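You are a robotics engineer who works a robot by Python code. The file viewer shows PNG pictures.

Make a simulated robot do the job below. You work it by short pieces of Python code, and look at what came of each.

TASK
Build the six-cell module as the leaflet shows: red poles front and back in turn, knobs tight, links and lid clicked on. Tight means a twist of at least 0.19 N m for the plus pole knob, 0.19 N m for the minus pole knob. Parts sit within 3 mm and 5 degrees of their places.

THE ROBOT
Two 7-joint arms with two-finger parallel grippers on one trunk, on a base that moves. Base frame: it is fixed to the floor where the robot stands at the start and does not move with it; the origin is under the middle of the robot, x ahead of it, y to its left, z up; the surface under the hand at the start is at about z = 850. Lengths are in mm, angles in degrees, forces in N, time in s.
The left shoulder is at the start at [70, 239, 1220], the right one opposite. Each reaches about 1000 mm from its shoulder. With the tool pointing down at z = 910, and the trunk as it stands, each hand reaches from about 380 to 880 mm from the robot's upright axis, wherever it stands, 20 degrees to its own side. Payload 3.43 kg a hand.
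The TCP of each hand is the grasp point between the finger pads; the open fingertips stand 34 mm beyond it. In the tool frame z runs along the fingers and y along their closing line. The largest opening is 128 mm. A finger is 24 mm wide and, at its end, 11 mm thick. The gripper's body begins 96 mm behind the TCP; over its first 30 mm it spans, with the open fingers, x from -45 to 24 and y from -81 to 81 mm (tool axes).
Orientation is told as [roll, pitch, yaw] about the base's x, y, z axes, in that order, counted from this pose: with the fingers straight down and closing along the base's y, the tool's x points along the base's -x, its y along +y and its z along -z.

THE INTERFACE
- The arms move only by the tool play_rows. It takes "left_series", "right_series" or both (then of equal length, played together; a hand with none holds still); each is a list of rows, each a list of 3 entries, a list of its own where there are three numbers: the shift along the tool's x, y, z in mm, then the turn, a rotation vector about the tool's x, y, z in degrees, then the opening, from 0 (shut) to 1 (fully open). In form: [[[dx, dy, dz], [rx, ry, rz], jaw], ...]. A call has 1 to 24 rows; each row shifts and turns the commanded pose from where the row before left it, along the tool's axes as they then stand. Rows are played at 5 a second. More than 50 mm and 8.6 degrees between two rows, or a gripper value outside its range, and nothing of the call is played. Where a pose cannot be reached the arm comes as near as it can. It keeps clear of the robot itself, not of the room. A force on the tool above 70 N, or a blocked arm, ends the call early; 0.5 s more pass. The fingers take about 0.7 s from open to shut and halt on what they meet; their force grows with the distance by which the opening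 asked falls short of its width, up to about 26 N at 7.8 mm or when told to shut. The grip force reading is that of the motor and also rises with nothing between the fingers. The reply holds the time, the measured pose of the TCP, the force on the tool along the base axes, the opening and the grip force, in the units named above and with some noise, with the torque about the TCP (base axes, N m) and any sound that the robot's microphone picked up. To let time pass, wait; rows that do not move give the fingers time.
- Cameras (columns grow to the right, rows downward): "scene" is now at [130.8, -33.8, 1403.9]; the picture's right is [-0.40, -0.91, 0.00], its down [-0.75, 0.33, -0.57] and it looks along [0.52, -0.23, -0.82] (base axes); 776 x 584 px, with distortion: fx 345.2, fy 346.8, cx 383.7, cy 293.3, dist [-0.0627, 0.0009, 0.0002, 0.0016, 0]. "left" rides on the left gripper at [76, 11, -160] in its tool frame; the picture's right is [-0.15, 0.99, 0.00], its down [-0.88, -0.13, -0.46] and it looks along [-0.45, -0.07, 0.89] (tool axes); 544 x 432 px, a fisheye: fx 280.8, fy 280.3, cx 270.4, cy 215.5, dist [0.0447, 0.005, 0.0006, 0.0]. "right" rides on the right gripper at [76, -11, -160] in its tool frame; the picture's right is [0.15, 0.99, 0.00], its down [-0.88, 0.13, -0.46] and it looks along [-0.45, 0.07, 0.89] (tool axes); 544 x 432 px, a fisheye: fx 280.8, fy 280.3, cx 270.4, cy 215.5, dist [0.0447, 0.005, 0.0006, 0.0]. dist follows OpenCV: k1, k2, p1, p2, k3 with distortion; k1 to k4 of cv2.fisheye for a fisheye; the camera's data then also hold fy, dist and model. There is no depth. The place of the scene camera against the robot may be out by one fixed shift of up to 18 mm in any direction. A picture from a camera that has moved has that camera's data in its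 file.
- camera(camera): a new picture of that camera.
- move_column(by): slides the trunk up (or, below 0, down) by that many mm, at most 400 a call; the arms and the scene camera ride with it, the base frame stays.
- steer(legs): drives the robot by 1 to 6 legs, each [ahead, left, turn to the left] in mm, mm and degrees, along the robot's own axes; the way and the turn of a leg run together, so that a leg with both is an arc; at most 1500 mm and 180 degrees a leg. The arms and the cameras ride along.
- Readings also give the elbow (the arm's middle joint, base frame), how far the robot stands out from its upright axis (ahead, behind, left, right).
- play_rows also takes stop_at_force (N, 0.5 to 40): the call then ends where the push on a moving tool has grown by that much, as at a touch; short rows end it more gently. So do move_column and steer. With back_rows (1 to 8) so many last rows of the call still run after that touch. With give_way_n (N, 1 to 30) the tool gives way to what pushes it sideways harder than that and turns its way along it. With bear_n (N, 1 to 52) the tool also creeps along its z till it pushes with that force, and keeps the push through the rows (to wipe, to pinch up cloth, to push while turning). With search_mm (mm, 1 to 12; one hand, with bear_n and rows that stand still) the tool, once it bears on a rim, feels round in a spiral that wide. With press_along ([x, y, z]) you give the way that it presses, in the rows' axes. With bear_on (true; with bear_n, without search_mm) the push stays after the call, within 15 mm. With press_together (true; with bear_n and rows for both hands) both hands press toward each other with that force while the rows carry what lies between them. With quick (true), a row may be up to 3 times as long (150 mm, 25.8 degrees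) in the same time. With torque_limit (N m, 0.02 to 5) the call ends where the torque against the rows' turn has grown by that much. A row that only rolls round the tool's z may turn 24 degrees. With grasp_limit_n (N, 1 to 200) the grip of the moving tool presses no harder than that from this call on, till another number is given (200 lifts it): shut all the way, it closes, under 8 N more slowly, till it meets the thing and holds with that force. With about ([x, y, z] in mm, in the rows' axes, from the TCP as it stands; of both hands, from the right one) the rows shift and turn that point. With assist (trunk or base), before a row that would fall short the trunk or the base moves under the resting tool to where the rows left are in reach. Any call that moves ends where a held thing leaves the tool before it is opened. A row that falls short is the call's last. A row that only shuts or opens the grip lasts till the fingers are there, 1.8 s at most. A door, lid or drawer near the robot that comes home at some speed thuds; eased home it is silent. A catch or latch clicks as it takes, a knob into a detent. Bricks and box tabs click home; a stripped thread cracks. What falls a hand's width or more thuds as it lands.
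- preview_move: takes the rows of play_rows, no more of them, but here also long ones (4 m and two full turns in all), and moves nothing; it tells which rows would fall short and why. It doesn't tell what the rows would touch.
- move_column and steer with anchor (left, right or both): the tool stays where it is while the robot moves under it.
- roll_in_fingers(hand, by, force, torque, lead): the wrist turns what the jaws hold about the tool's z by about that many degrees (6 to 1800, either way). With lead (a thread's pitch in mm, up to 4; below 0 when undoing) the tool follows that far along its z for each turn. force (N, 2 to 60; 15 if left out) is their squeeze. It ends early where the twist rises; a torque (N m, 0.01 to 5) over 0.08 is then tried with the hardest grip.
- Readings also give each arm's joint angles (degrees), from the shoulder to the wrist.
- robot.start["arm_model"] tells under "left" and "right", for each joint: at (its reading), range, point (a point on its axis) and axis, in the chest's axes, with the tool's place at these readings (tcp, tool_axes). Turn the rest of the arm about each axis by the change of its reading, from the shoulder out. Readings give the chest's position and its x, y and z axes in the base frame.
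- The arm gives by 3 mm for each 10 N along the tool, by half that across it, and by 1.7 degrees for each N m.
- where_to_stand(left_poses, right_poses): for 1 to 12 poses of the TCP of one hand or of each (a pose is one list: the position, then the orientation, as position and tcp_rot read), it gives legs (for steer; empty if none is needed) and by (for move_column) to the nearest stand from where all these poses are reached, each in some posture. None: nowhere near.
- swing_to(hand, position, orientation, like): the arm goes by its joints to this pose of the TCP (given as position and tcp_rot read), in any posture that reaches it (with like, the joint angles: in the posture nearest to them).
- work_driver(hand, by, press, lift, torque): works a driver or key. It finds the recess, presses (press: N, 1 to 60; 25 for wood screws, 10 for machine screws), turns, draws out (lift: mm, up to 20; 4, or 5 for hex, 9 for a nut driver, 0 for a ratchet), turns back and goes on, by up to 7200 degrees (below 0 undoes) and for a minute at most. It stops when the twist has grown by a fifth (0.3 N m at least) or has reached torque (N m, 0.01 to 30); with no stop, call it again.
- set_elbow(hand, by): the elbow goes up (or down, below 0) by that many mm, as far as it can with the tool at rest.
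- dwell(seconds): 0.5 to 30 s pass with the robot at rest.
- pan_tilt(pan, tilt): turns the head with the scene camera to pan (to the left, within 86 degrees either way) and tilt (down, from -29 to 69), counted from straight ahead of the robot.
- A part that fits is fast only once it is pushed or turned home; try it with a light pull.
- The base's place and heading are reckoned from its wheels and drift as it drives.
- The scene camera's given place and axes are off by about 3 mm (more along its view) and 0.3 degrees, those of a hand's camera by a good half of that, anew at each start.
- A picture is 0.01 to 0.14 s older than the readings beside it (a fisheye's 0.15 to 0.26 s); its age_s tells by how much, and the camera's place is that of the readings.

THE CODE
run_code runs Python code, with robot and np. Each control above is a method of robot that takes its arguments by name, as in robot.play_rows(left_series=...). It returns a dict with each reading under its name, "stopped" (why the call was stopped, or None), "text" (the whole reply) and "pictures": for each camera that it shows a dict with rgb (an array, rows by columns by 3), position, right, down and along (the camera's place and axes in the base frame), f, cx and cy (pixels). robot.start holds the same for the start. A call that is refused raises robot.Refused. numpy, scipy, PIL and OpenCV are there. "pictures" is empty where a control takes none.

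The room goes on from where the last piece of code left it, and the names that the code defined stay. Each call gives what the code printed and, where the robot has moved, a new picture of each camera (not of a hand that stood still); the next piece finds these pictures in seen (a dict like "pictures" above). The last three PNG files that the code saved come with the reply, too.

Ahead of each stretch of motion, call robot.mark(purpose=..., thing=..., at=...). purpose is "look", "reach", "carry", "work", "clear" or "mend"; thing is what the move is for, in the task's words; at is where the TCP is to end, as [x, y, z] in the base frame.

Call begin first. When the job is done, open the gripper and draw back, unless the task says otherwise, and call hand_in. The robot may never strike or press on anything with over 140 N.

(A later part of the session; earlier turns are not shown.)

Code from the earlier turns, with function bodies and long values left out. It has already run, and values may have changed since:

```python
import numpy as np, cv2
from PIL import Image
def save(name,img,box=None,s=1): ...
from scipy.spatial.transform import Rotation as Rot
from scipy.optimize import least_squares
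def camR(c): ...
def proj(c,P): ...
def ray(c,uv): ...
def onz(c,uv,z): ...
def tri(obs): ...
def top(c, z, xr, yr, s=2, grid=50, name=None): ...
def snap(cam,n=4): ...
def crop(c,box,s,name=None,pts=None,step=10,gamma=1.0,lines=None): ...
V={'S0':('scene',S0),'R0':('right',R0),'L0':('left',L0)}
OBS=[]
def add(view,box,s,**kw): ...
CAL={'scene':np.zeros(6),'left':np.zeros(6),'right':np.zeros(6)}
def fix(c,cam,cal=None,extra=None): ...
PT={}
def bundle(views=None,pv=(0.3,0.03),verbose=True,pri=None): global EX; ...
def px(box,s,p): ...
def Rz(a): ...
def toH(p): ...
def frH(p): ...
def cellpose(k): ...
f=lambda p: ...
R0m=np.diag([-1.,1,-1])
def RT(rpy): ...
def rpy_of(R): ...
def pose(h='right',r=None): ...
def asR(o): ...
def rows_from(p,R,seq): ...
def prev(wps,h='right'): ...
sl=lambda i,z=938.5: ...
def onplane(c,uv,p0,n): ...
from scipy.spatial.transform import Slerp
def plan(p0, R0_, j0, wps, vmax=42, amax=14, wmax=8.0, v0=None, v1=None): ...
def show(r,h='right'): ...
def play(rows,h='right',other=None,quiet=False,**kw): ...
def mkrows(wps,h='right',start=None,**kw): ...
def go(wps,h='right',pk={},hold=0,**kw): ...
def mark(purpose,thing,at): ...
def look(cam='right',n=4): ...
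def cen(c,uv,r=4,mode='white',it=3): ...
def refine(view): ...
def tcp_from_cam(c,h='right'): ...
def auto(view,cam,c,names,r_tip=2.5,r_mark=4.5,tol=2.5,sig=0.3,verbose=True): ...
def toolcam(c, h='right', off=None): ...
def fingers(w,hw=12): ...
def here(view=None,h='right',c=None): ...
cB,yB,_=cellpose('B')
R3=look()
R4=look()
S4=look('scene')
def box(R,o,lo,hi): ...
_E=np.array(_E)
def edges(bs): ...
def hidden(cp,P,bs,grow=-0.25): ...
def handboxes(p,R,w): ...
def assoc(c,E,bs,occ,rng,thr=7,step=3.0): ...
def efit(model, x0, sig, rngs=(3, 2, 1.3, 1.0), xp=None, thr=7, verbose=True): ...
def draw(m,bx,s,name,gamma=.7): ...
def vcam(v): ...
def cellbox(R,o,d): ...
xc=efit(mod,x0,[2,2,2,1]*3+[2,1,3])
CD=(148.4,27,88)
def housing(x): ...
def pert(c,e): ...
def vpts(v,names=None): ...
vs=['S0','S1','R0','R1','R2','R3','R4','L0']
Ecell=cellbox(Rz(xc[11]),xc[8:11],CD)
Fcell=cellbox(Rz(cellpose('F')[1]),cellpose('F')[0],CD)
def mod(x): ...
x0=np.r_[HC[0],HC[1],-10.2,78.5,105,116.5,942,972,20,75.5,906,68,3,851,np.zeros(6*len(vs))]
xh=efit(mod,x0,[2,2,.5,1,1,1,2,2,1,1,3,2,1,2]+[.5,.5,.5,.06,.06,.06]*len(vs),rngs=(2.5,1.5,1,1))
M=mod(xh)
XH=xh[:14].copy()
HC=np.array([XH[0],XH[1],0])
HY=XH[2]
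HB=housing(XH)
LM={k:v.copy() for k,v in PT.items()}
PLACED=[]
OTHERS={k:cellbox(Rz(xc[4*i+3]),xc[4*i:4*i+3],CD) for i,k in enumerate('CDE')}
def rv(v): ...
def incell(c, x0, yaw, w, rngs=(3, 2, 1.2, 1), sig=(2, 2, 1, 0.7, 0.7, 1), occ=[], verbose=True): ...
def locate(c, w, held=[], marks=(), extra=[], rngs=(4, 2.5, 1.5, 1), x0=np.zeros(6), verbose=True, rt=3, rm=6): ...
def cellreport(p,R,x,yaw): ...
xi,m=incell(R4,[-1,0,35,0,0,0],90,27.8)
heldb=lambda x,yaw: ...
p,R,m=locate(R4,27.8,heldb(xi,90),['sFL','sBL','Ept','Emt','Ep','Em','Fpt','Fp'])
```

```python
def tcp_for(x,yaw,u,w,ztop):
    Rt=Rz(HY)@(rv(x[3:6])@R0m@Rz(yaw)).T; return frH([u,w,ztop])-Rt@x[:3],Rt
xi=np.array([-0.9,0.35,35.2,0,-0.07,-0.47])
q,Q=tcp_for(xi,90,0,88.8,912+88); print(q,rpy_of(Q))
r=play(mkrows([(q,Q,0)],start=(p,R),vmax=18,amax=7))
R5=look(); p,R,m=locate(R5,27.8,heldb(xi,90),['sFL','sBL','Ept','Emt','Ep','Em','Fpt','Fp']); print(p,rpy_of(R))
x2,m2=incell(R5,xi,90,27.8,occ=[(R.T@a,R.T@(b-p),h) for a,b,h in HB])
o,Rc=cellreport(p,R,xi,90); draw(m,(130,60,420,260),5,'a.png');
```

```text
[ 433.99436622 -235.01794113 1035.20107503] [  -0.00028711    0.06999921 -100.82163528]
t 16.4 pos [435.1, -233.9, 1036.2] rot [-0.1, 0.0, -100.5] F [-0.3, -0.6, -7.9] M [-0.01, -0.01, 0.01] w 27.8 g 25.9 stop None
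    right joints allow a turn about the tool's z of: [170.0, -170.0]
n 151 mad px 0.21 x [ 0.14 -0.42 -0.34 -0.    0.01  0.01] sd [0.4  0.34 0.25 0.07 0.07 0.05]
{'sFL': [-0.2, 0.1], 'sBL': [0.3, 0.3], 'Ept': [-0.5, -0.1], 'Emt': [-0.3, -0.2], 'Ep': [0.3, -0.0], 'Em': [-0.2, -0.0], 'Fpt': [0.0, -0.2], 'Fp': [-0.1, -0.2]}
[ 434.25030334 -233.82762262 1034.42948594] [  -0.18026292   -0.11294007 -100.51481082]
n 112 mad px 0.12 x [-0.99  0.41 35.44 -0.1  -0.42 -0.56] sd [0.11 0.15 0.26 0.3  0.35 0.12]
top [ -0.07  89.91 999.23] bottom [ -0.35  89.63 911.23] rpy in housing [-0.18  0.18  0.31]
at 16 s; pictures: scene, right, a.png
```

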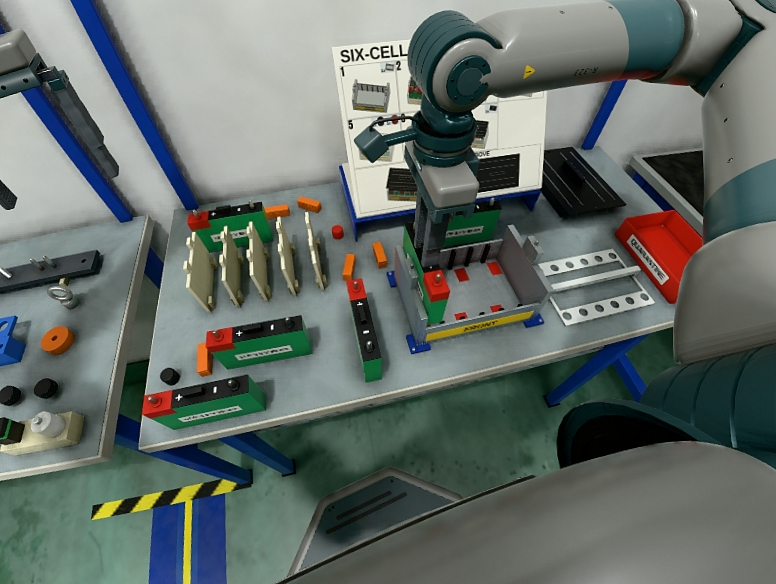

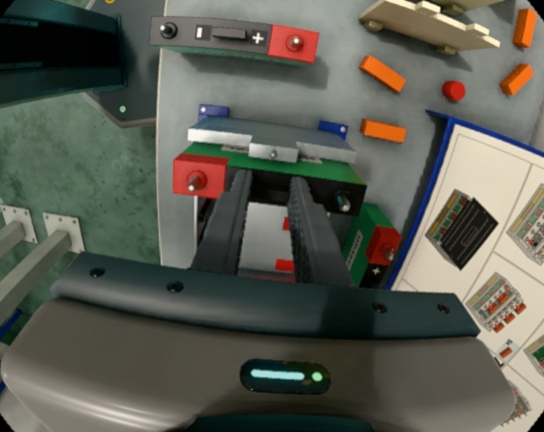

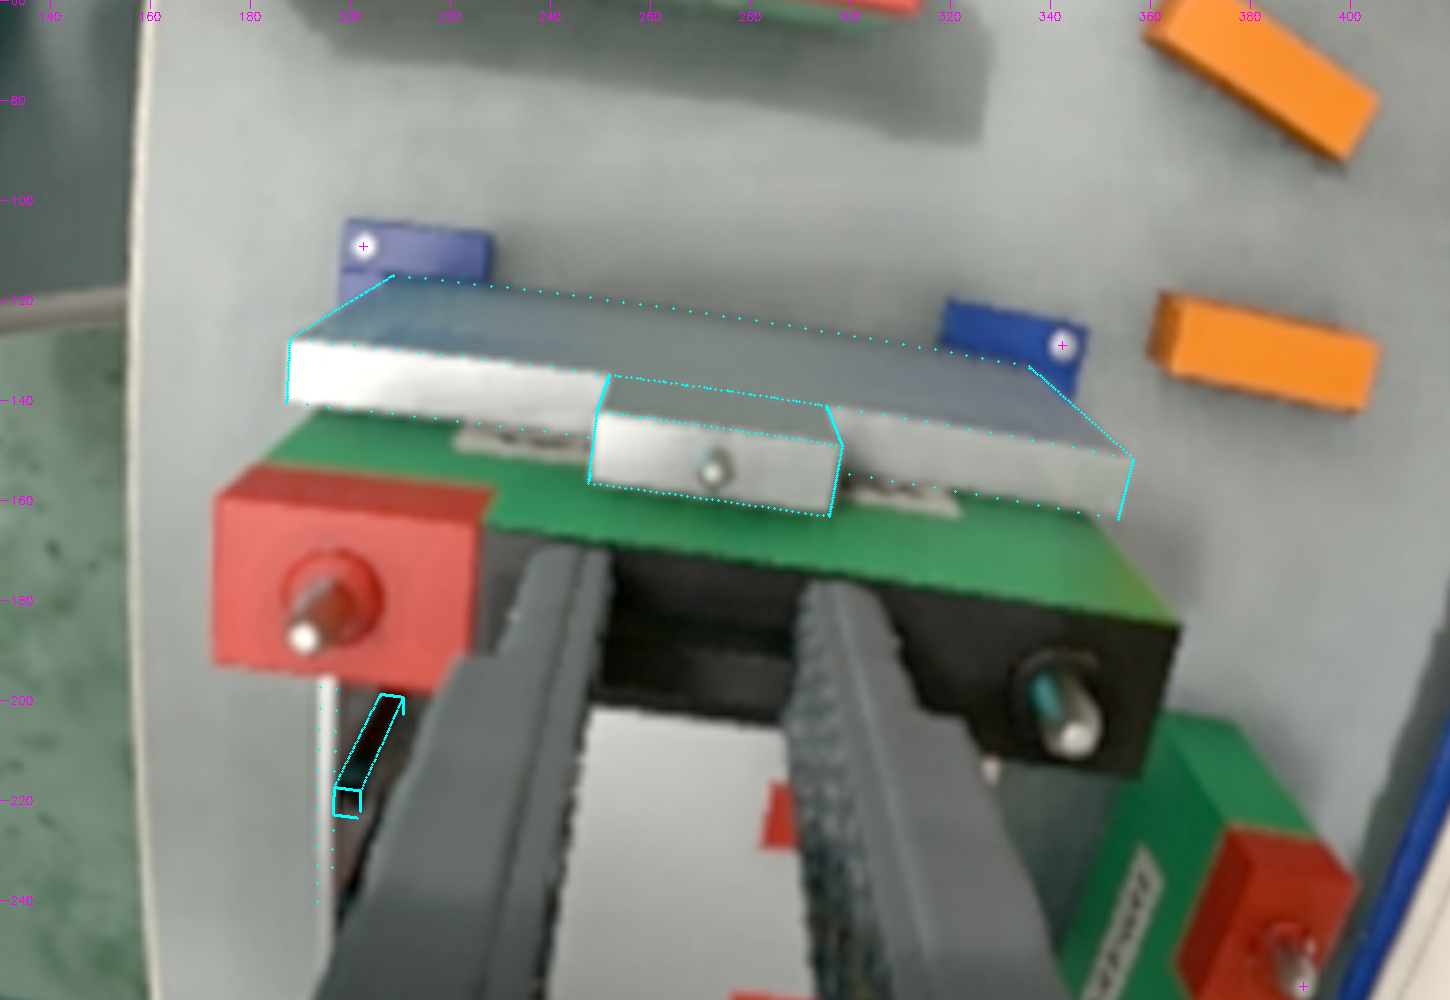

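```python
def line(p,R,q,Q,jaw,n):
    sl_=Slerp([0,1],Rot.from_matrix([R,Q])); return [(p+(q-p)*t,sl_(t).as_matrix(),jaw) for t in np.arange(1,n+1)/n]
q1,Q=tcp_for(xi,90,0,90.2,907+88); q2,_=tcp_for(xi,90,0,90.2,848+88)
rows=rows_from(p,R,line(p,R,q1,Q,0,1)+line(q1,Q,q2,Q,0,13))
r=play(rows,stop_at_force=6)
R6=look(); p,R,m=locate(R6,27.8,heldb(xi,90),['sFL','sBL','Ept','Emt','Ep','Em','Fpt','Fp']); print(p,rpy_of(R))
o,Rc=cellreport(p,R,xi,90); draw(m,(130,60,420,260),5,'a.png');
```

```text
t 19.8 pos [433.6, -233.8, 981.0] rot [-0.2, -0.1, -100.9] F [-0.6, -0.8, -6.1] M [-0.02, -0.12, 0.04] w 27.8 g 25.7 stop stopped in row 14 (right hand): the force on the tool changed by as much as was asked; the commanded pose now lies on the row's line, as far along as the tool got
    right joints allow a turn about the tool's z of: [170.0, -170.0] | stopped in row 14 (right hand): the force on the tool changed by as much as was asked; the commanded pose now lies on the row's line, as far along as the tool got
n 220 mad px 0.19 x [-0.22 -0.44  0.46  0.01  0.   -0.13] sd [0.28 0.23 0.23 0.07 0.07 0.05]
{'sFL': [-0.3, -0.0], 'sBL': [0.6, 0.2], 'Ept': [-0.4, 0.0], 'Emt': [-0.5, -0.3], 'Ep': [0.1, 0.4], 'Em': [-0.2, 0.0]}
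[ 433.84658629 -233.47351567  978.62018193] [  -0.02726444   -0.09943981 -101.00618343]
top [ -0.44  90.19 943.42] bottom [ -0.49  89.93 855.42] rpy in housing [-0.17  0.03 -0.18]
at 20 s; pictures: scene, right, a.png
```

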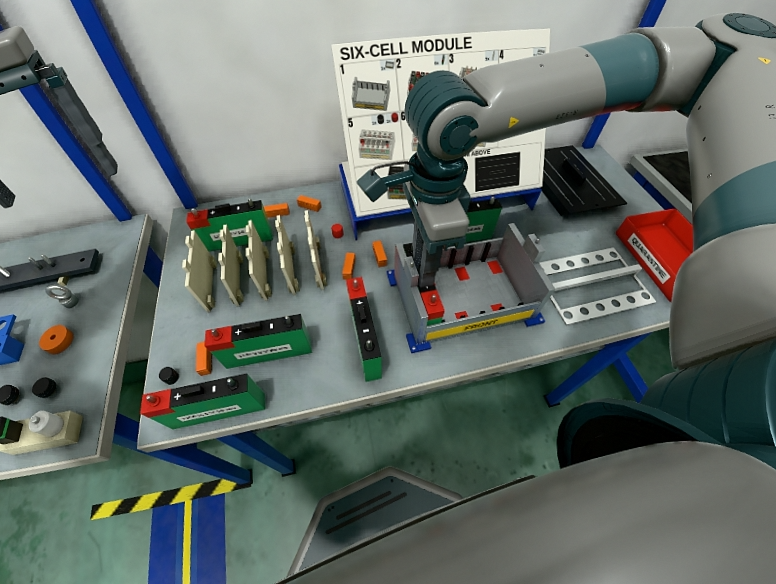

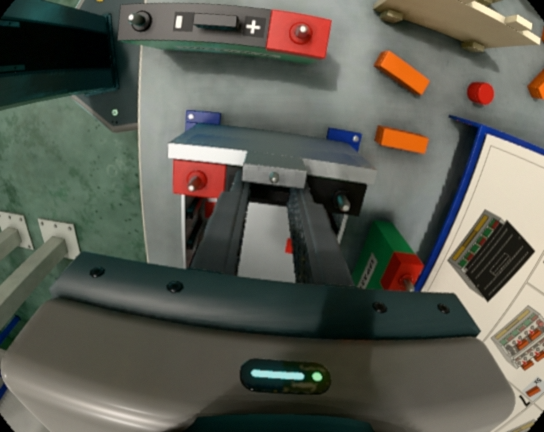

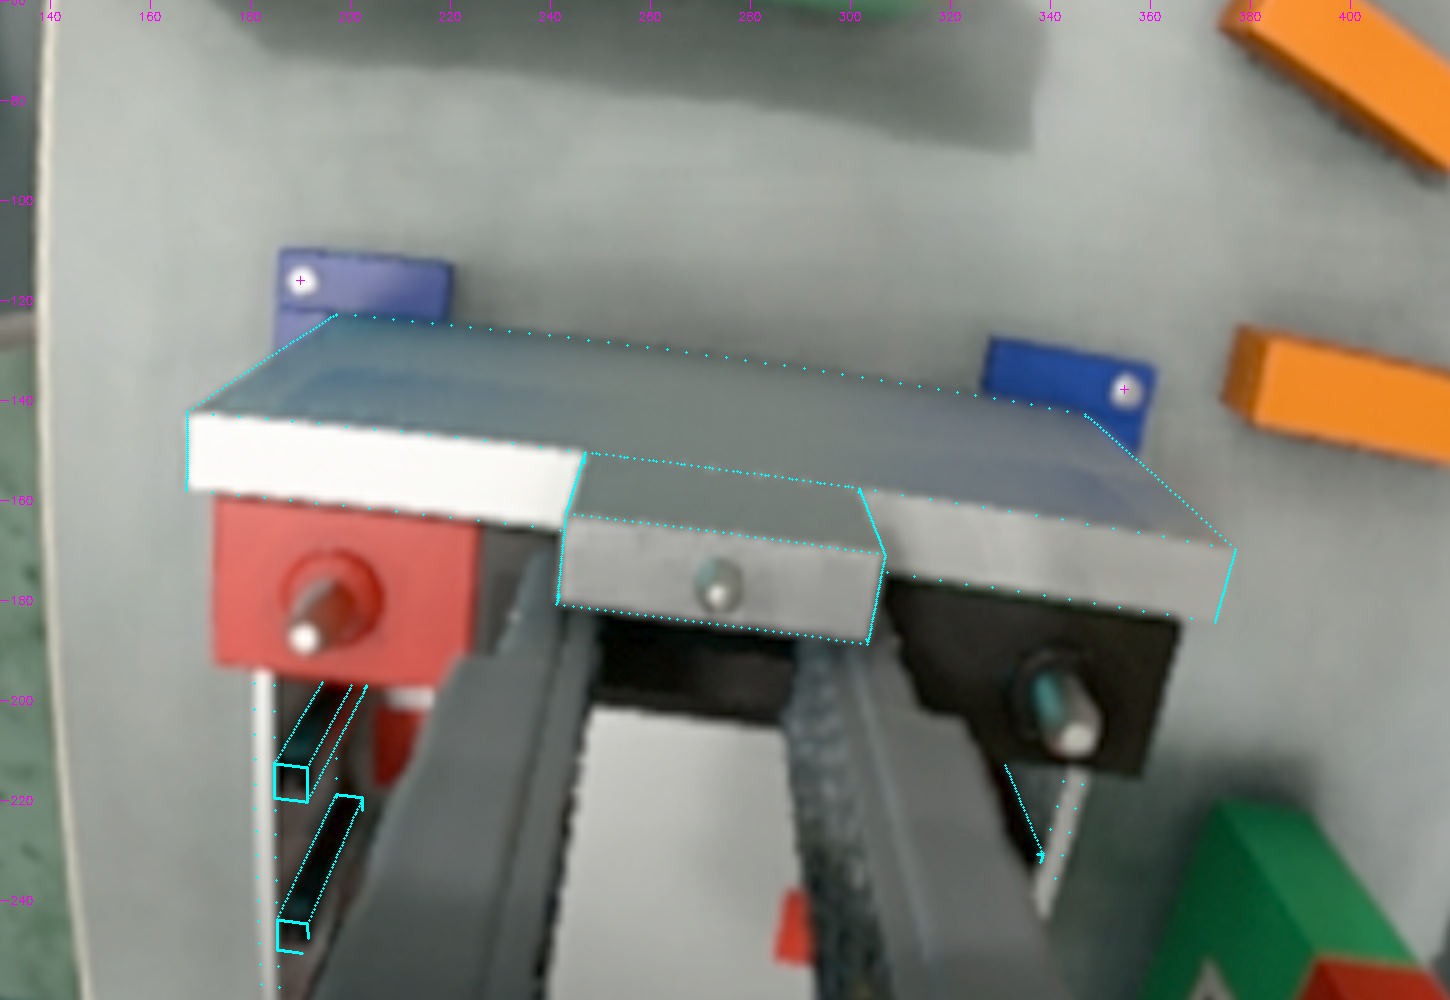

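```python
r=play([[[0,0,2.0],[0,0,0],0.0],[[0,0,0],[0,0,0],0.0]])
mark('clear','cell 1',sl(1,1030))
r=play([[[0,0,0],[0,0,0],0.31]])
cE=xc[8:11].copy(); yE=xc[11]
mark('reach','cell 2',(cE[0],cE[1],975))
p,R=here()
r=play(mkrows([([p[0],p[1],1045],R,0.31,25),([cE[0],cE[1],1045],yE,0.2,25),([cE[0],cE[1],1000],yE,0.2)],start=(p,R)))
def slotbox(i,zt=942.4): return cellbox(Rz(HY),sl(i,zt),CD)
PLACED=slotbox(1)
R7=look(); S7=look('scene')
Eb=OTHERS.pop('E')
p,R,m=locate(R7,r['right_width'],[],['sFL','sBL','Ept','Emt','Ep','Em','Cpt','Cmt','Cp','Cm','Dmt','Dm'],extra=Eb); print(p,rpy_of(R),cE,yE)
draw(m,(20,40,420,300),3.8,'a.png');
```

```text
t 20.3 pos [433.6, -233.7, 980.9] rot [-0.2, -0.1, -101.0] F [0.0, 0.4, -3.7] M [-0.04, -0.13, 0.02] w 27.8 g 26.0 stop None
    right joints allow a turn about the tool's z of: [170.0, -170.0]
t 20.9 pos [434.3, -233.0, 979.7] rot [-0.1, -0.1, -101.0] F [0.2, -1.0, 4.0] M [0.01, 0.0, -0.01] w 39.9 g 0.5 stop None
    right joints allow a turn about the tool's z of: [170.0, -170.0]
t 25.4 pos [403.6, -115.0, 1000.4] rot [-0.1, 0.0, -11.1] F [-0.8, 0.0, 0.0] M [-0.01, 0.0, -0.01] w 26.2 g 0.0 stop None
    right joints allow a turn about the tool's z of: [240.0, -100.0]
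n 619 mad px 0.16 x [ 1.32 -0.03  0.98 -0.23 -0.06 -0.  ] sd [0.16 0.29 0.12 0.07 0.03 0.02]
{'sFL': [-0.4, 0.3], 'Ept': [-0.0, -0.8], 'Emt': [-0.2, 0.1], 'Ep': [-0.2, -0.3], 'Em': [-0.4, 0.0], 'Cpt': [-0.2, -0.1], 'Cmt': [-0.4, 0.2], 'Cp': [-1.0, 0.6], 'Cm': [-0.1, 0.1], 'Dmt': [-0.2, -0.2], 'Dm': [0.1, -0.1]}
[ 403.79795939 -115.37941766  999.39020285] [ -0.10326012   0.2268829  -11.15902692] [ 405.33786003 -114.3261334   938.77065594] -10.987073224332308
at 25 s; pictures: scene, right, a.png
```

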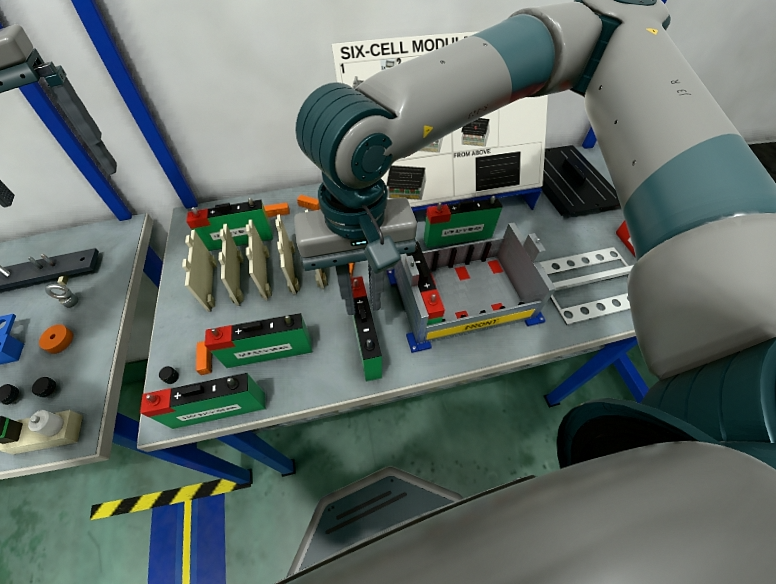

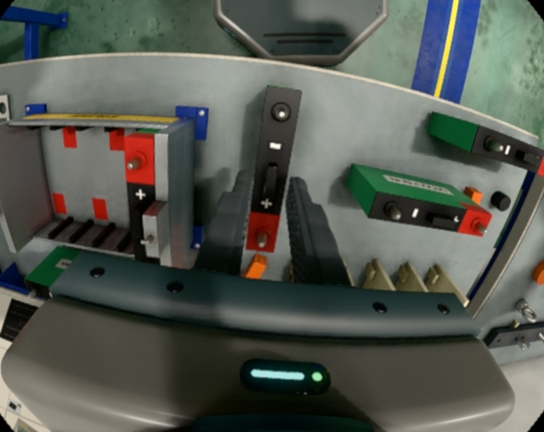

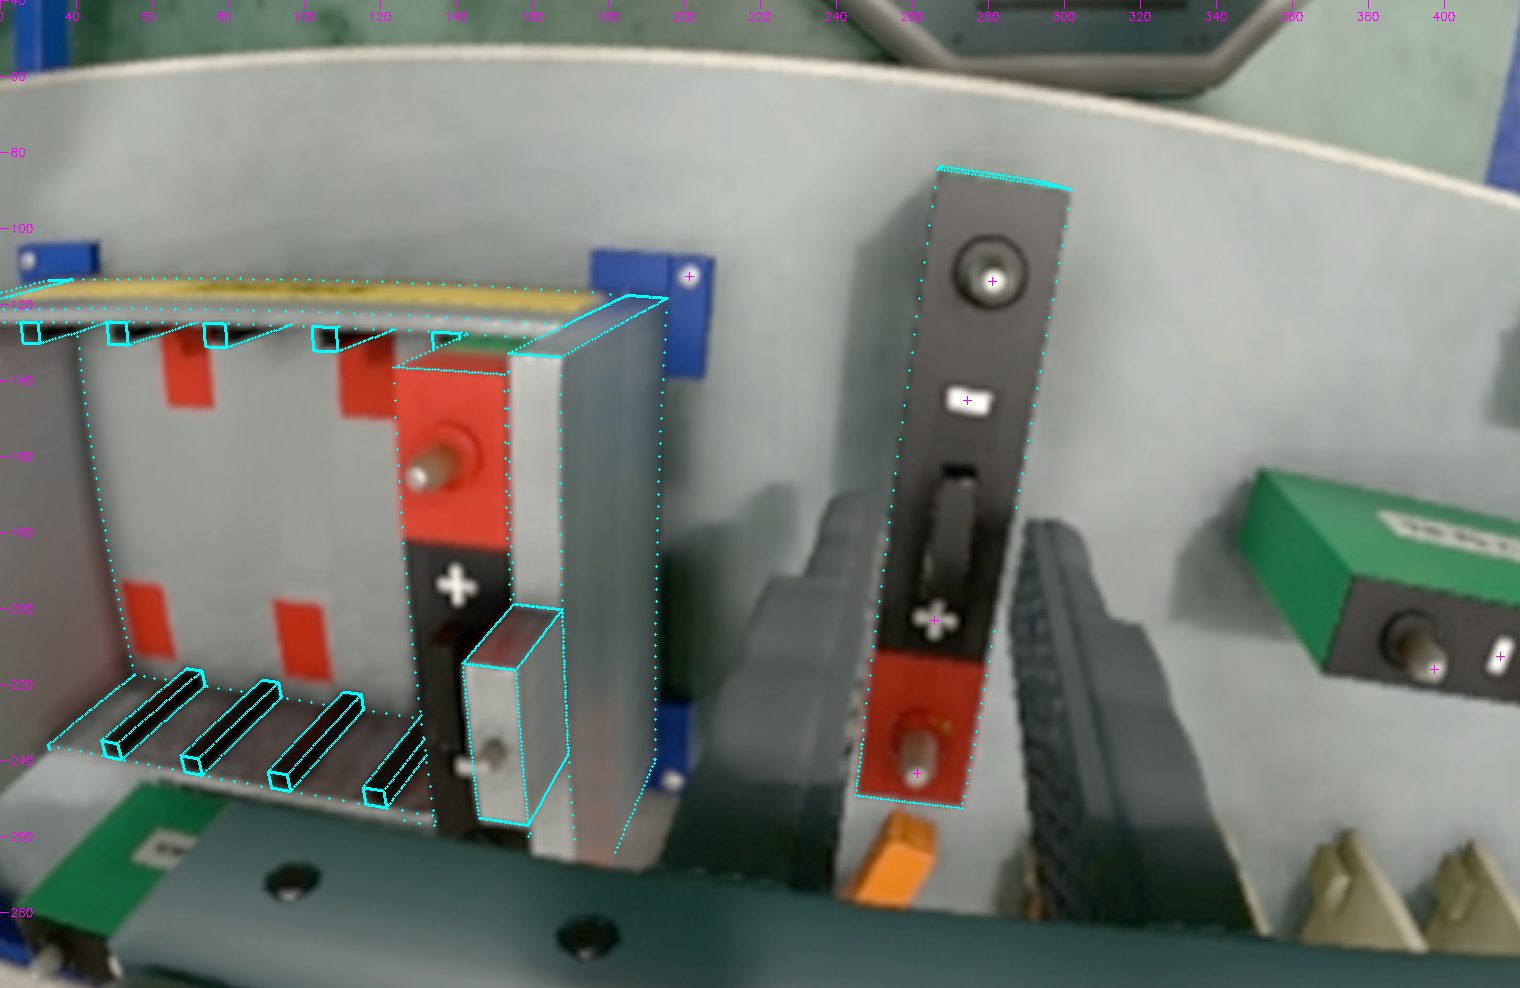

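```python
c7=m['c']; t1=tri([(c7,cen(R7,px((20,40),3.8,(419,476)),3)),(fix(S7,'scene'),cen(S7,proj(fix(S7,'scene'),frH([-55,90,959])),2.5))]); print('stud of cell 1',toH(t1[0]).round(1),t1[1])
r=play(mkrows([([cE[0],cE[1],985],yE,0.14,5),([cE[0],cE[1],974.8],yE,0.14)],start=(p,R),vmax=12,amax=8)+[[[0,0,0],[0,0,0],0.0]])
R8=look(); xi,m=incell(R8,[0,0,36,0,0,0],0,r['right_width'],sig=(2,1,1.5,.5,.7,.5)); draw(m,(180,70,380,280),5,'a.png');
```

```text
stud of cell 1 [-55.6  90.9 960.6] [array([-0.3,  0.2]), array([-0.1,  0.2])]
t 27.7 pos [406.6, -115.0, 976.0] rot [-0.2, -0.1, -10.9] F [-1.7, -2.1, 0.0] M [-0.19, 0.02, -0.01] w 7.8 g 26.4 stop None
    right joints allow a turn about the tool's z of: [230.0, -100.0]
n 65 mad px 0.16 x [ 0.18  0.41 35.57  0.23 -0.31  0.39] sd [0.11 0.22 1.02 0.38 0.16 0.22]
at 28 s; pictures: scene, right, a.png
```

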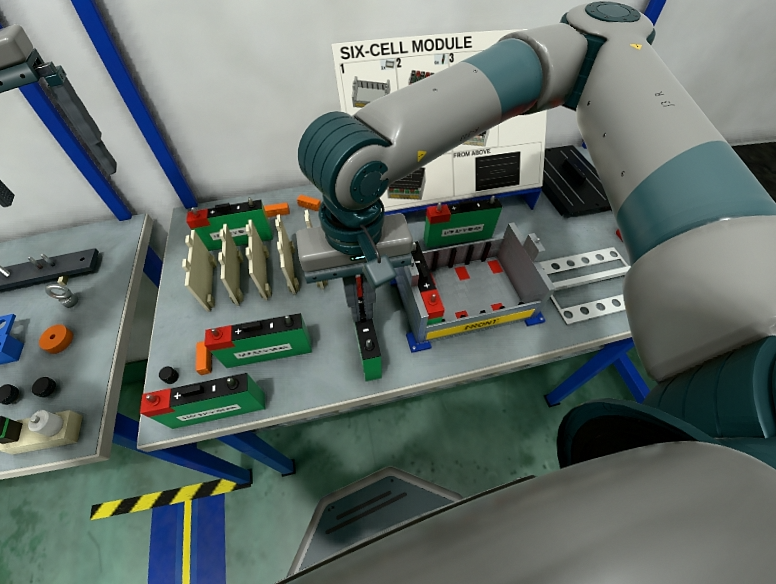

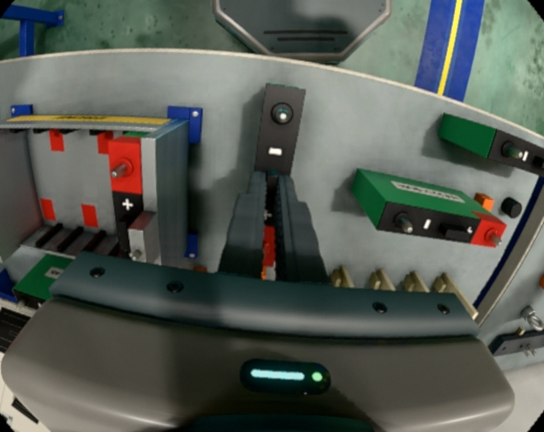

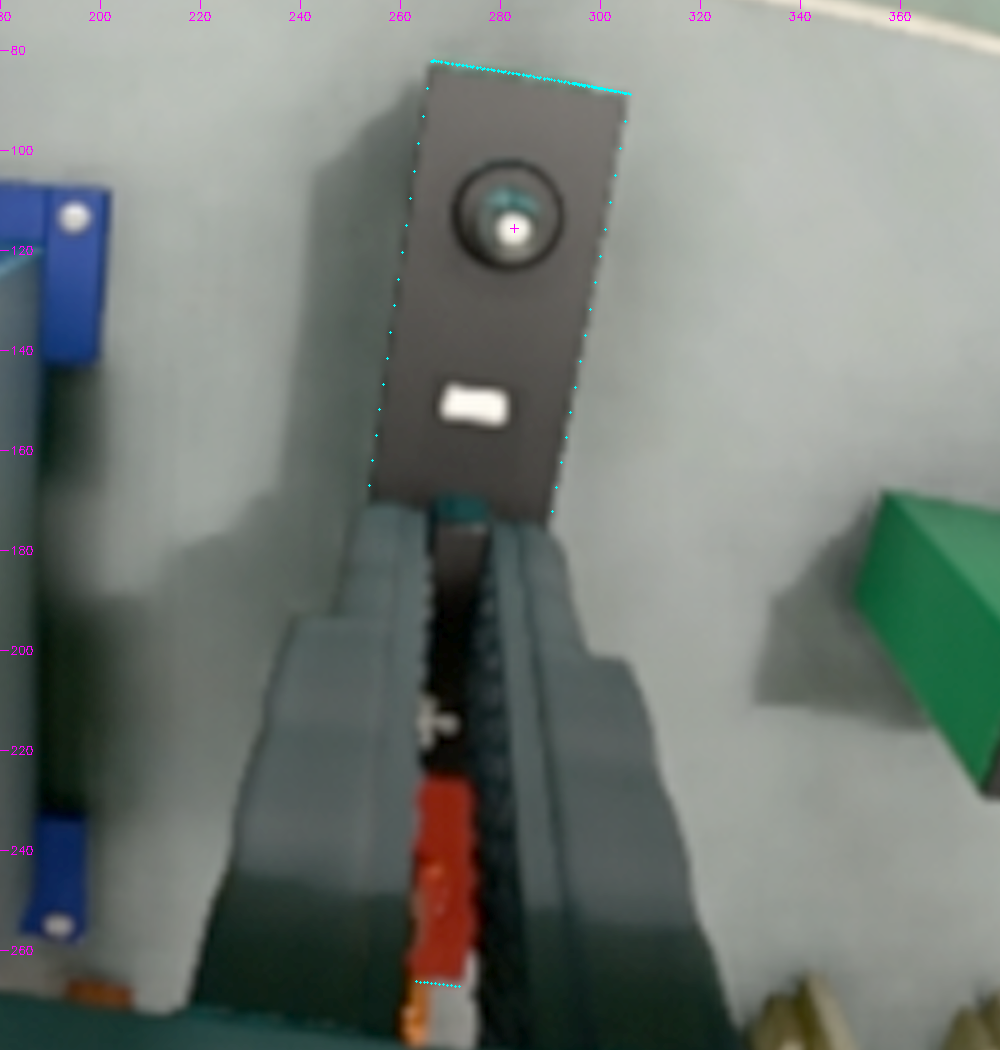

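```python
for k in ('Ept','Emt','Ep','Em'): LM.pop(k,None)
MK=['sFL','sBL','sFR','h2','h4','h6','Fpt','Fp']
def carry_cell(i,xi,gy,zc=1122):
    p,R=here(); q,Q=tcp_for(xi,gy,0,126-36*i,914+88)
    mark('carry','cell %d'%i,tcp_for(xi,gy,0,126-36*i,942.4)[0])
    return play(mkrows([([p[0],p[1],zc],R,0,22),([q[0],q[1],zc],Q,0,22),(q,Q,0)],start=(p,R),vmax=36,amax=8,wmax=7.5))
def check_cell(xi,gy,w,name='a.png',bx=(100,40,440,290),**kw):
    c=look(); p,R,m=locate(c,w,heldb(xi,gy),MK); print(p.round(1),rpy_of(R).round(2))
    x2,m2=incell(c,xi,gy,w,occ=[(R.T@a,R.T@(b-p),h) for a,b,h in HB+PLACED],**kw)
    cellreport(p,R,x2,gy); draw(m,bx,4.2,name); return c,p,R,x2
xi=np.array([0.2,0.3,35.5,0,-0.2,0.3])
r=carry_cell(2,xi,0)
c,p,R,x2=check_cell(xi,0,7.8,sig=(1.5,.5,1,.3,.5,.4))
```

```text
t 31.0 pos [429.0, -271.1, 1037.5] rot [0.3, 0.0, -10.3] F [0.0, 0.5, -8.5] M [0.0, -0.03, 0.01] w 7.8 g 26.2 stop None
    right joints allow a turn about the tool's z of: [260.0, -80.0]
n 682 mad px 0.16 x [-0.76 -1.09  0.61 -0.02 -0.14 -0.1 ] sd [0.35 0.3  0.17 0.06 0.06 0.04]
{'sFL': [-0.4, -0.3], 'sFR': [-0.5, 0.2], 'h4': [0.7, 2.9], 'h6': [0.1, -0.4]}
[ 428.1 -274.1 1036.5] [  0.4    0.07 -10.37]
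n 70 mad px 0.14 x [ 1.76  0.63 35.94  0.06  0.03  0.1 ] sd [0.12 0.17 0.85 0.27 0.15 0.2 ]
top [  -0.89   51.   1000.61] bottom [ -1.05  51.53 912.61] rpy in housing [ 0.34  0.1  -0.12]
at 31 s; pictures: scene, right, a.png
```

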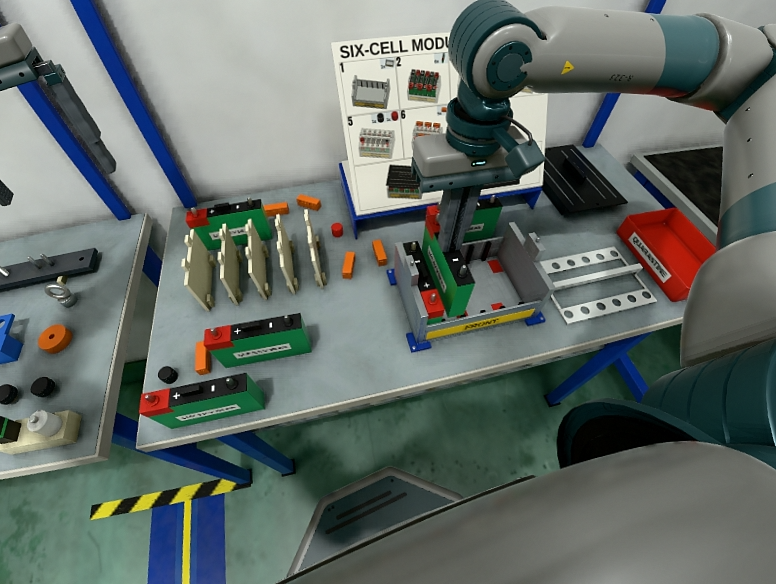

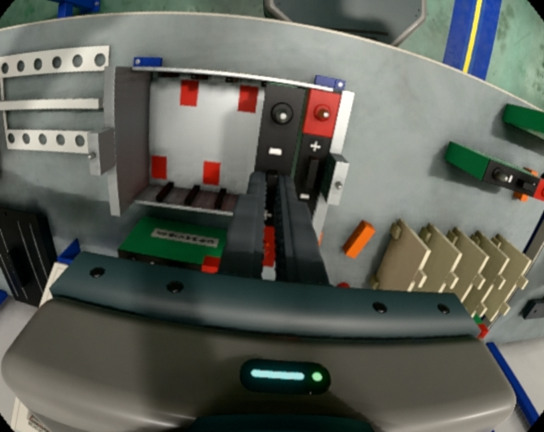

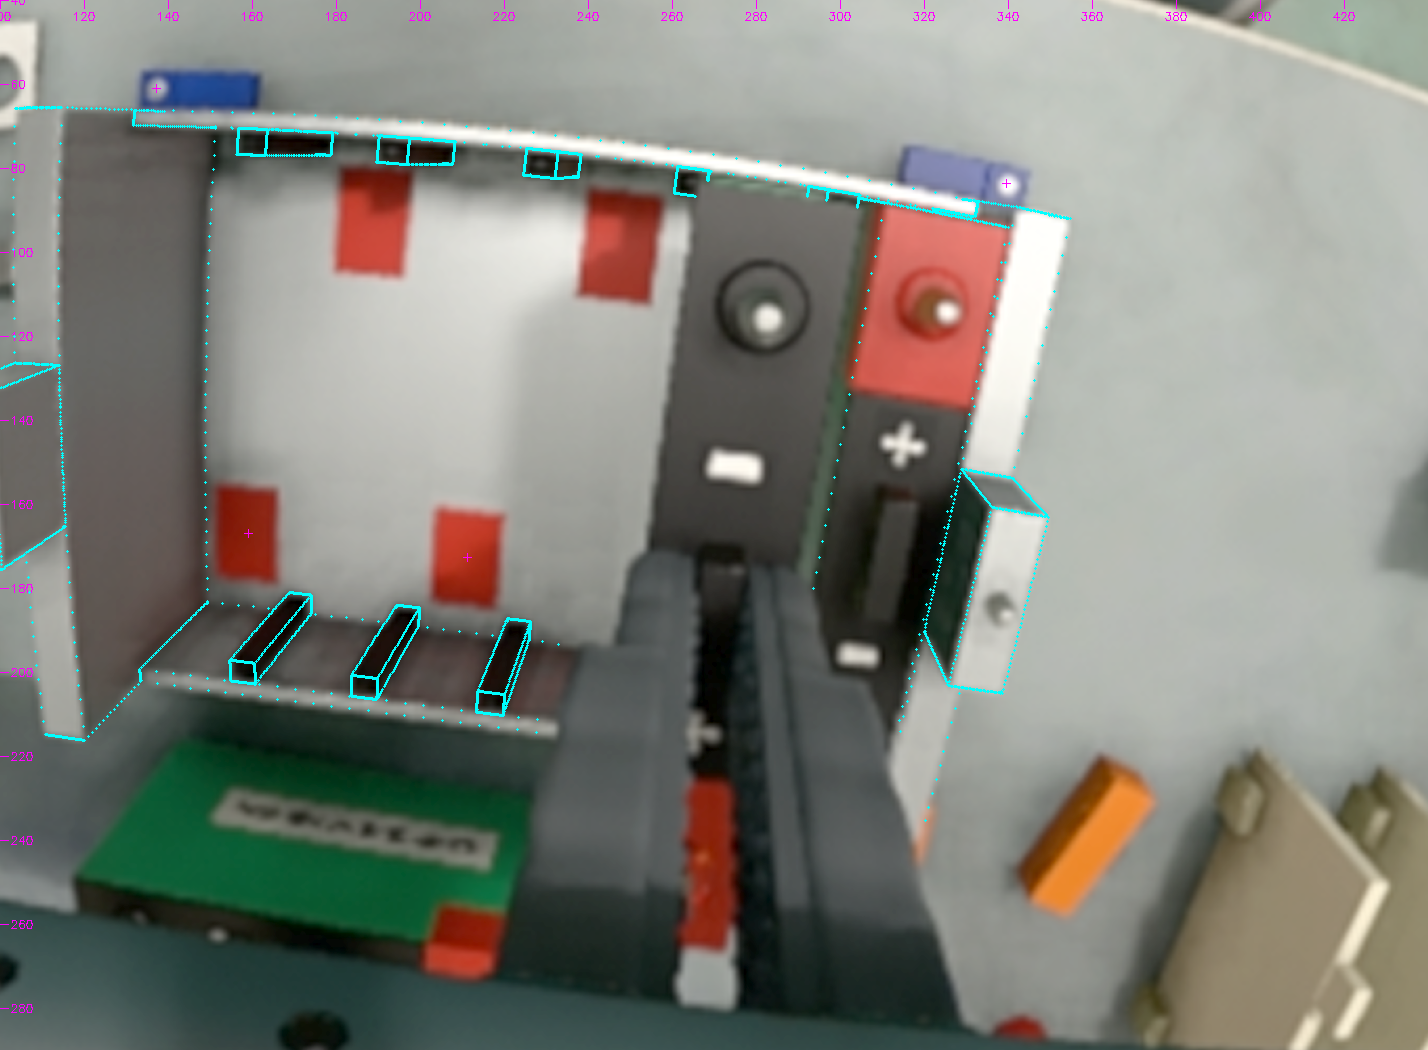

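```python
occ=[(R.T@a,R.T@(b-p),h) for a,b,h in HB+PLACED]
xa,ma=incell(R8,xi,0,7.8,sig=(1.5,.5,1,.3,.5,.4)); xb,mb=incell(c,xi,0,7.8,occ=occ,sig=(1.5,.5,1,.3,.5,.4))
print(ma['pts'],mb['pts'])
A=draw(ma,(245,70,325,280),6,None,gamma=.6);B=draw(mb,(245,70,325,280),6,None,gamma=.6)
Image.fromarray(np.hstack([A,B])).save('a.png')
```

```text
n 65 mad px 0.16 x [ 0.19  0.36 35.39  0.1  -0.32  0.44] sd [0.1  0.19 0.8  0.27 0.15 0.2 ]
n 70 mad px 0.14 x [ 1.76  0.63 35.94  0.06  0.03  0.1 ] sd [0.12 0.17 0.85 0.27 0.15 0.2 ]
(array([[55.27451248,  0.80655619, 19.2922504 ]]), array([[282.80816321, 115.68845446]]), 0.2) (array([[56.7538804 ,  0.74602193, 19.51481239]]), array([[282.99333002, 115.49364295]]), 0.2)
at 31 s; pictures: a.png
```

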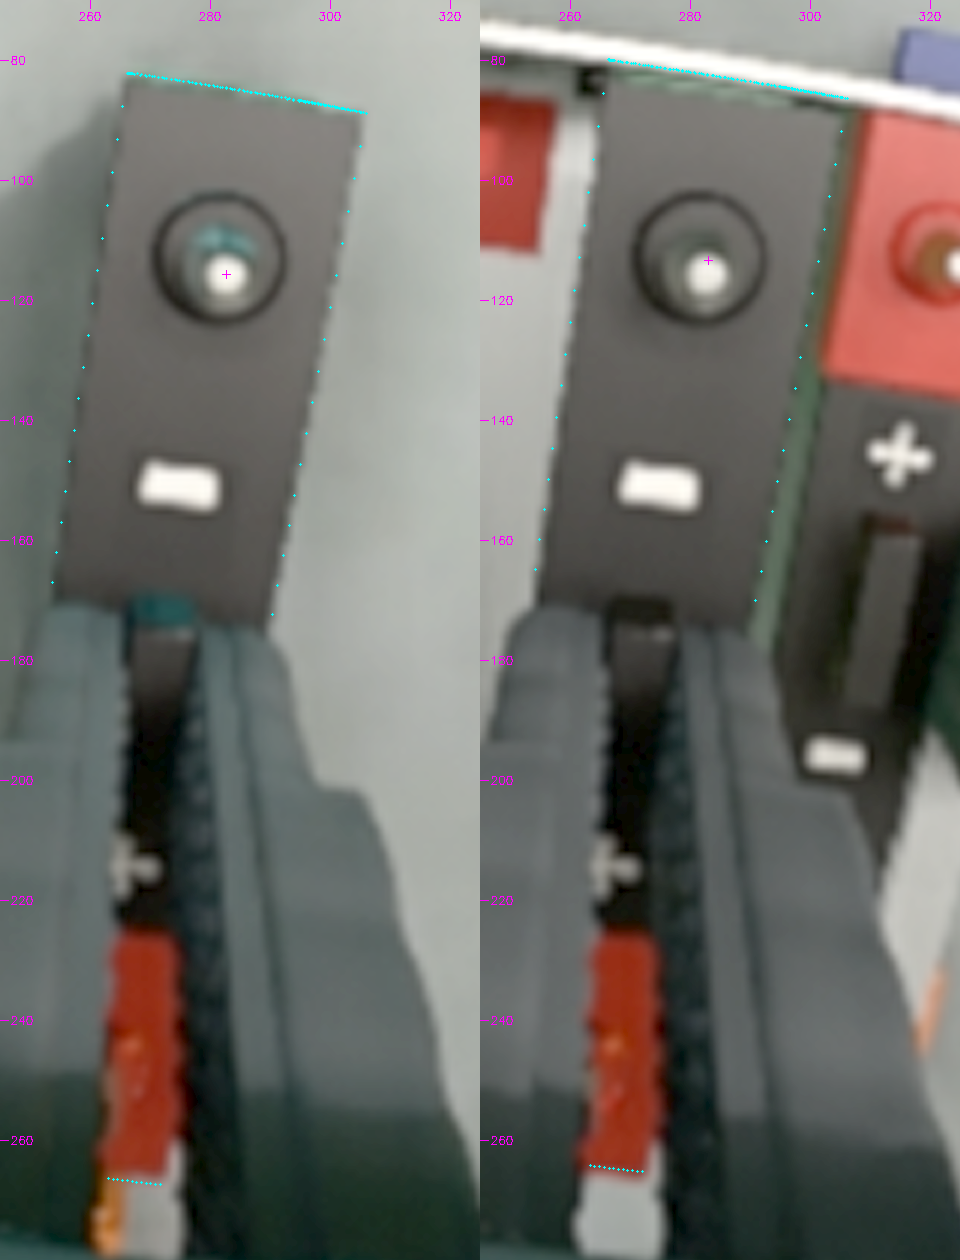

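```python
def incell(c,x0,yaw,w,rngs=(1.5,1.0,1.0),sig=(2,2,1,.7,.7,1),occ=[],verbose=True):
    ct=toolcam(c); base=R0m@Rz(yaw); hb=handboxes(np.zeros(3),np.eye(3),w)+occ; x0=np.array(x0,float)
    def tips(x): return np.array([[55,0,16.4],[-55,0,16.4]])@(rv(x[3:6])@base).T+x[:3]
    uv=np.array([cen(c,cen(c,u,7),3.5) for u in proj(ct,tips(x0))])
    vis=~hidden(np.array(ct['position']),tips(x0),hb,1)
    if yaw==0: vis&=tips(x0)[:,0]>0
    x1=least_squares(lambda x:np.r_[((proj(ct,tips(x)[vis])-uv[vis])/.2).ravel(),(x-x0)/np.array(sig)],x0).x
    m=lambda x:[dict(c=ct,bs=cellbox(rv(x[3:6])@base,x[:3],CD),occ=hb,pts=(np.tile(tips(x)[vis],(4,1)),np.tile(uv[vis],(4,1)),0.25))]
    x=efit(m,x1,sig,rngs,xp=x0,verbose=verbose); return x,m(x)[0]
MK=['sFL','sBL','sFR','Fpt','Fp']
xi=np.array([0.25,0.42,35.5,0.05,-0.15,0.3]); cellreport(p,R,xi,0)
q,Q=tcp_for(xi,0,0,54,909.5+88)
r=play(rows_from(p,R,line(p,R,q,Q,0,2)))
c,p,R,x2=check_cell(xi,0,7.8,sig=(1.5,.5,1,.3,.3,.4)); cellreport(p,R,xi,0);
```

```text
top [   0.62   50.79 1001.04] bottom [  0.74  51.33 913.05] rpy in housing [ 0.35 -0.08 -0.32]
t 31.8 pos [427.7, -268.0, 1033.2] rot [-0.1, 0.1, -9.6] F [0.1, -0.2, -8.1] M [-0.05, 0.01, -0.01] w 7.8 g 25.9 stop None
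    right joints allow a turn about the tool's z of: [260.0, -80.0]
n 630 mad px 0.16 x [-1.71 -1.68  0.2   0.08 -0.25 -0.26] sd [0.35 0.29 0.17 0.06 0.06 0.04]
{'sFL': [-0.1, -0.0], 'sFR': [0.1, 0.2]}
[ 427.9 -269.8 1032.4] [ 0.22  0.22 -9.83]
n 75 mad px 0.18 x [ 0.63  0.69 34.16  0.16  0.02  0.12] sd [0.09 0.18 0.74 0.25 0.12 0.21]
top [ -0.83  55.17 998.27] bottom [ -1.19  55.26 910.27] rpy in housing [0.06 0.24 0.4 ]
top [ -0.45  54.91 996.92] bottom [ -0.55  55.18 908.92] rpy in housing [0.17 0.07 0.22]
at 32 s; pictures: scene, right, a.png
```

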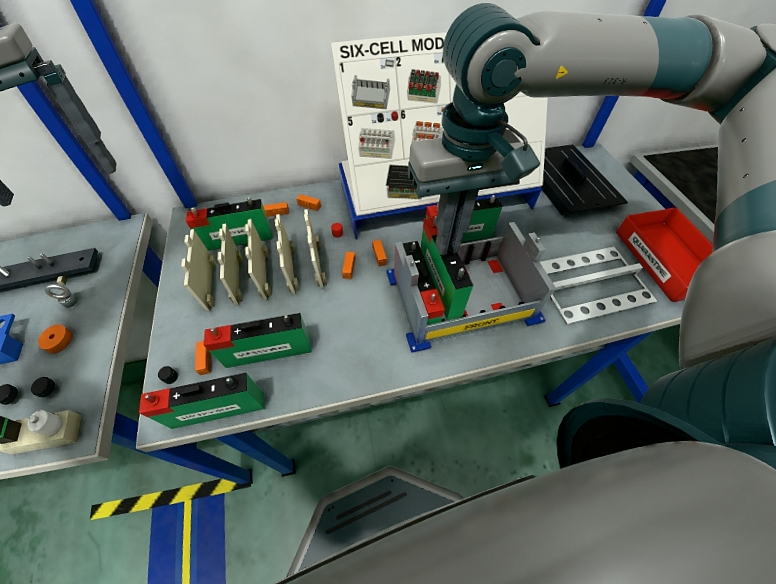

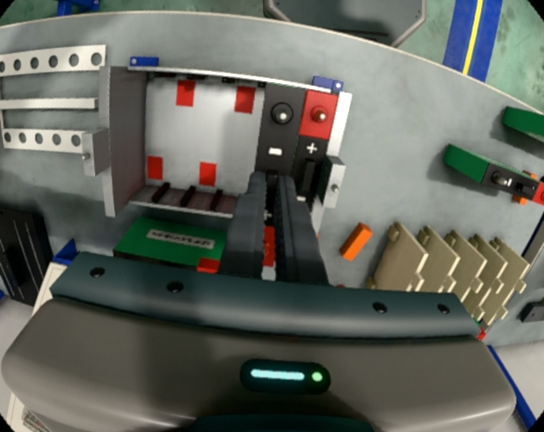

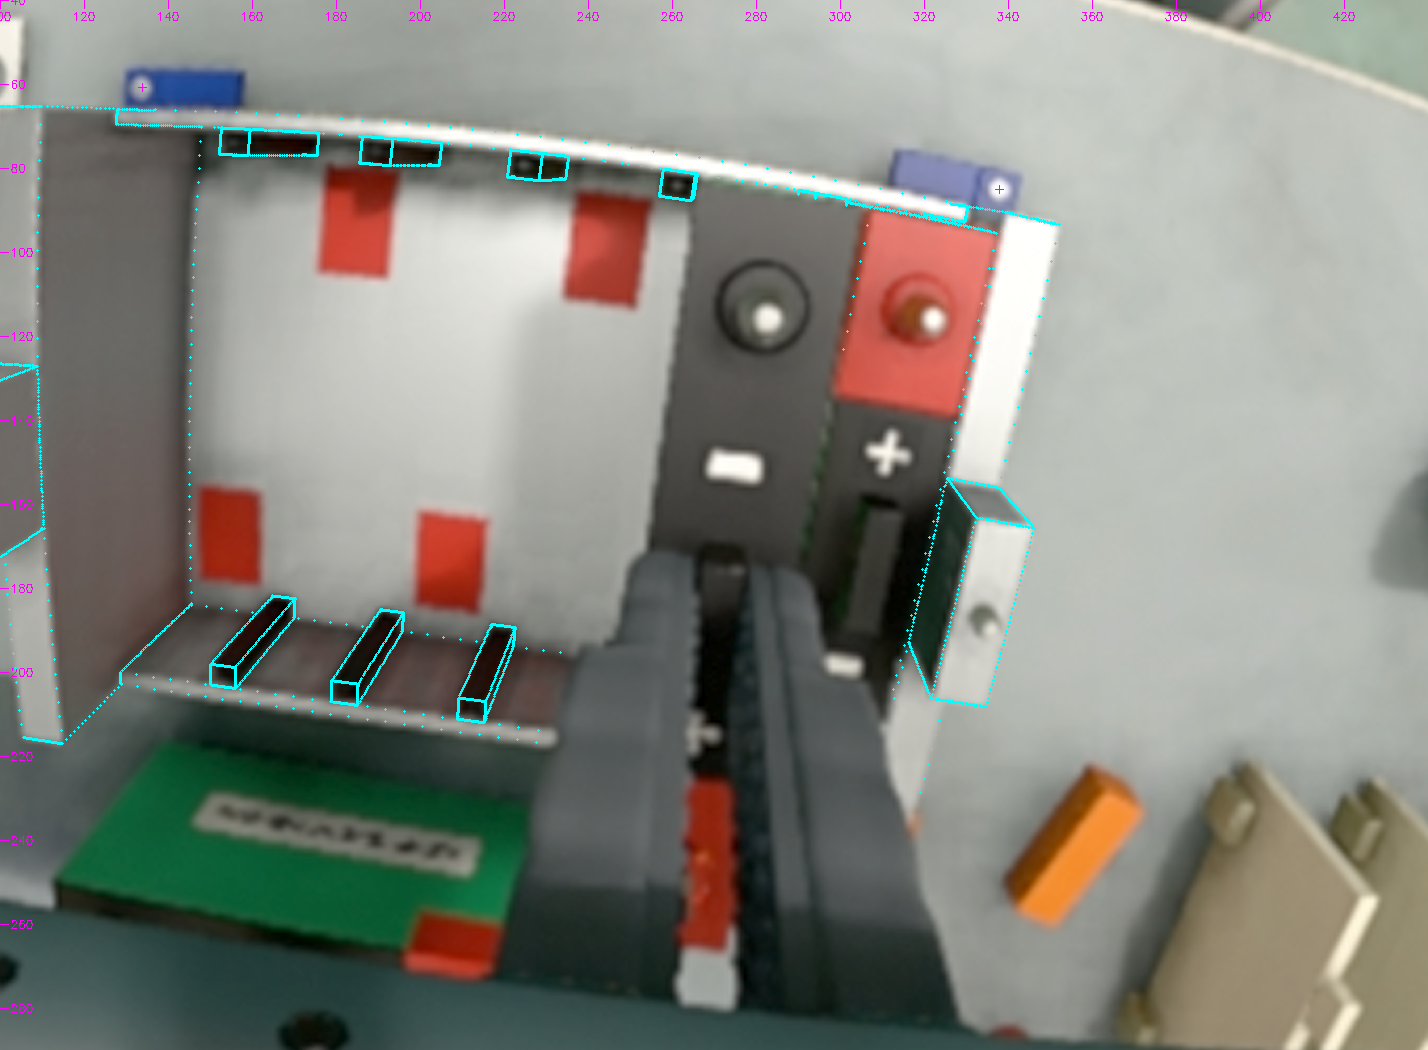

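```python
def insert_cell(i,xi,gy,p,R,du=0,dw=0,keepR=True):
    w=126-36*i+dw
    q1,Q=tcp_for(xi,gy,du,w,907.5+88); q2,_=tcp_for(xi,gy,du,w,849+88)
    return play(rows_from(p,R,line(p,R,q1,Q,0,1)+line(q1,Q,q2,Q,0,13)),stop_at_force=7)
r=insert_cell(2,xi,0,p,R,dw=0.2)
c,p,R,x2=check_cell(xi,0,7.8,sig=(1.5,.5,1,.3,.3,.4)); cellreport(p,R,xi,0);
```

```text
t 35.3 pos [429.4, -268.5, 980.4] rot [-0.1, 0.0, -9.8] F [0.0, 0.4, -5.3] M [-0.01, -0.13, 0.03] w 7.8 g 25.7 stop stopped in row 14 (right hand): the force on the tool changed by as much as was asked; the commanded pose now lies on the row's line, as far along as the tool got
    right joints allow a turn about the tool's z of: [260.0, -80.0] | stopped in row 14 (right hand): the force on the tool changed by as much as was asked; the commanded pose now lies on the row's line, as far along as the tool got
n 822 mad px 0.16 x [-1.66 -0.08  0.7  -0.01 -0.16 -0.09] sd [0.26 0.19 0.13 0.04 0.06 0.03]
{'sFL': [-0.5, -0.2], 'sFR': [-1.0, 0.1]}
[ 427.7 -270.9  979.2] [ 0.04  0.12 -9.85]
n 69 mad px 0.15 x [ 0.97  0.52 35.43  0.17  0.05  0.28] sd [0.12 0.17 0.79 0.24 0.27 0.2 ]
top [ -1.18  53.8  943.77] bottom [ -1.43  53.6  855.77] rpy in housing [-0.13  0.17  0.22]
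top [ -0.46  53.71 943.7 ] bottom [ -0.4   53.69 855.7 ] rpy in housing [-0.01 -0.03  0.2 ]
at 35 s; pictures: scene, right, a.png
```

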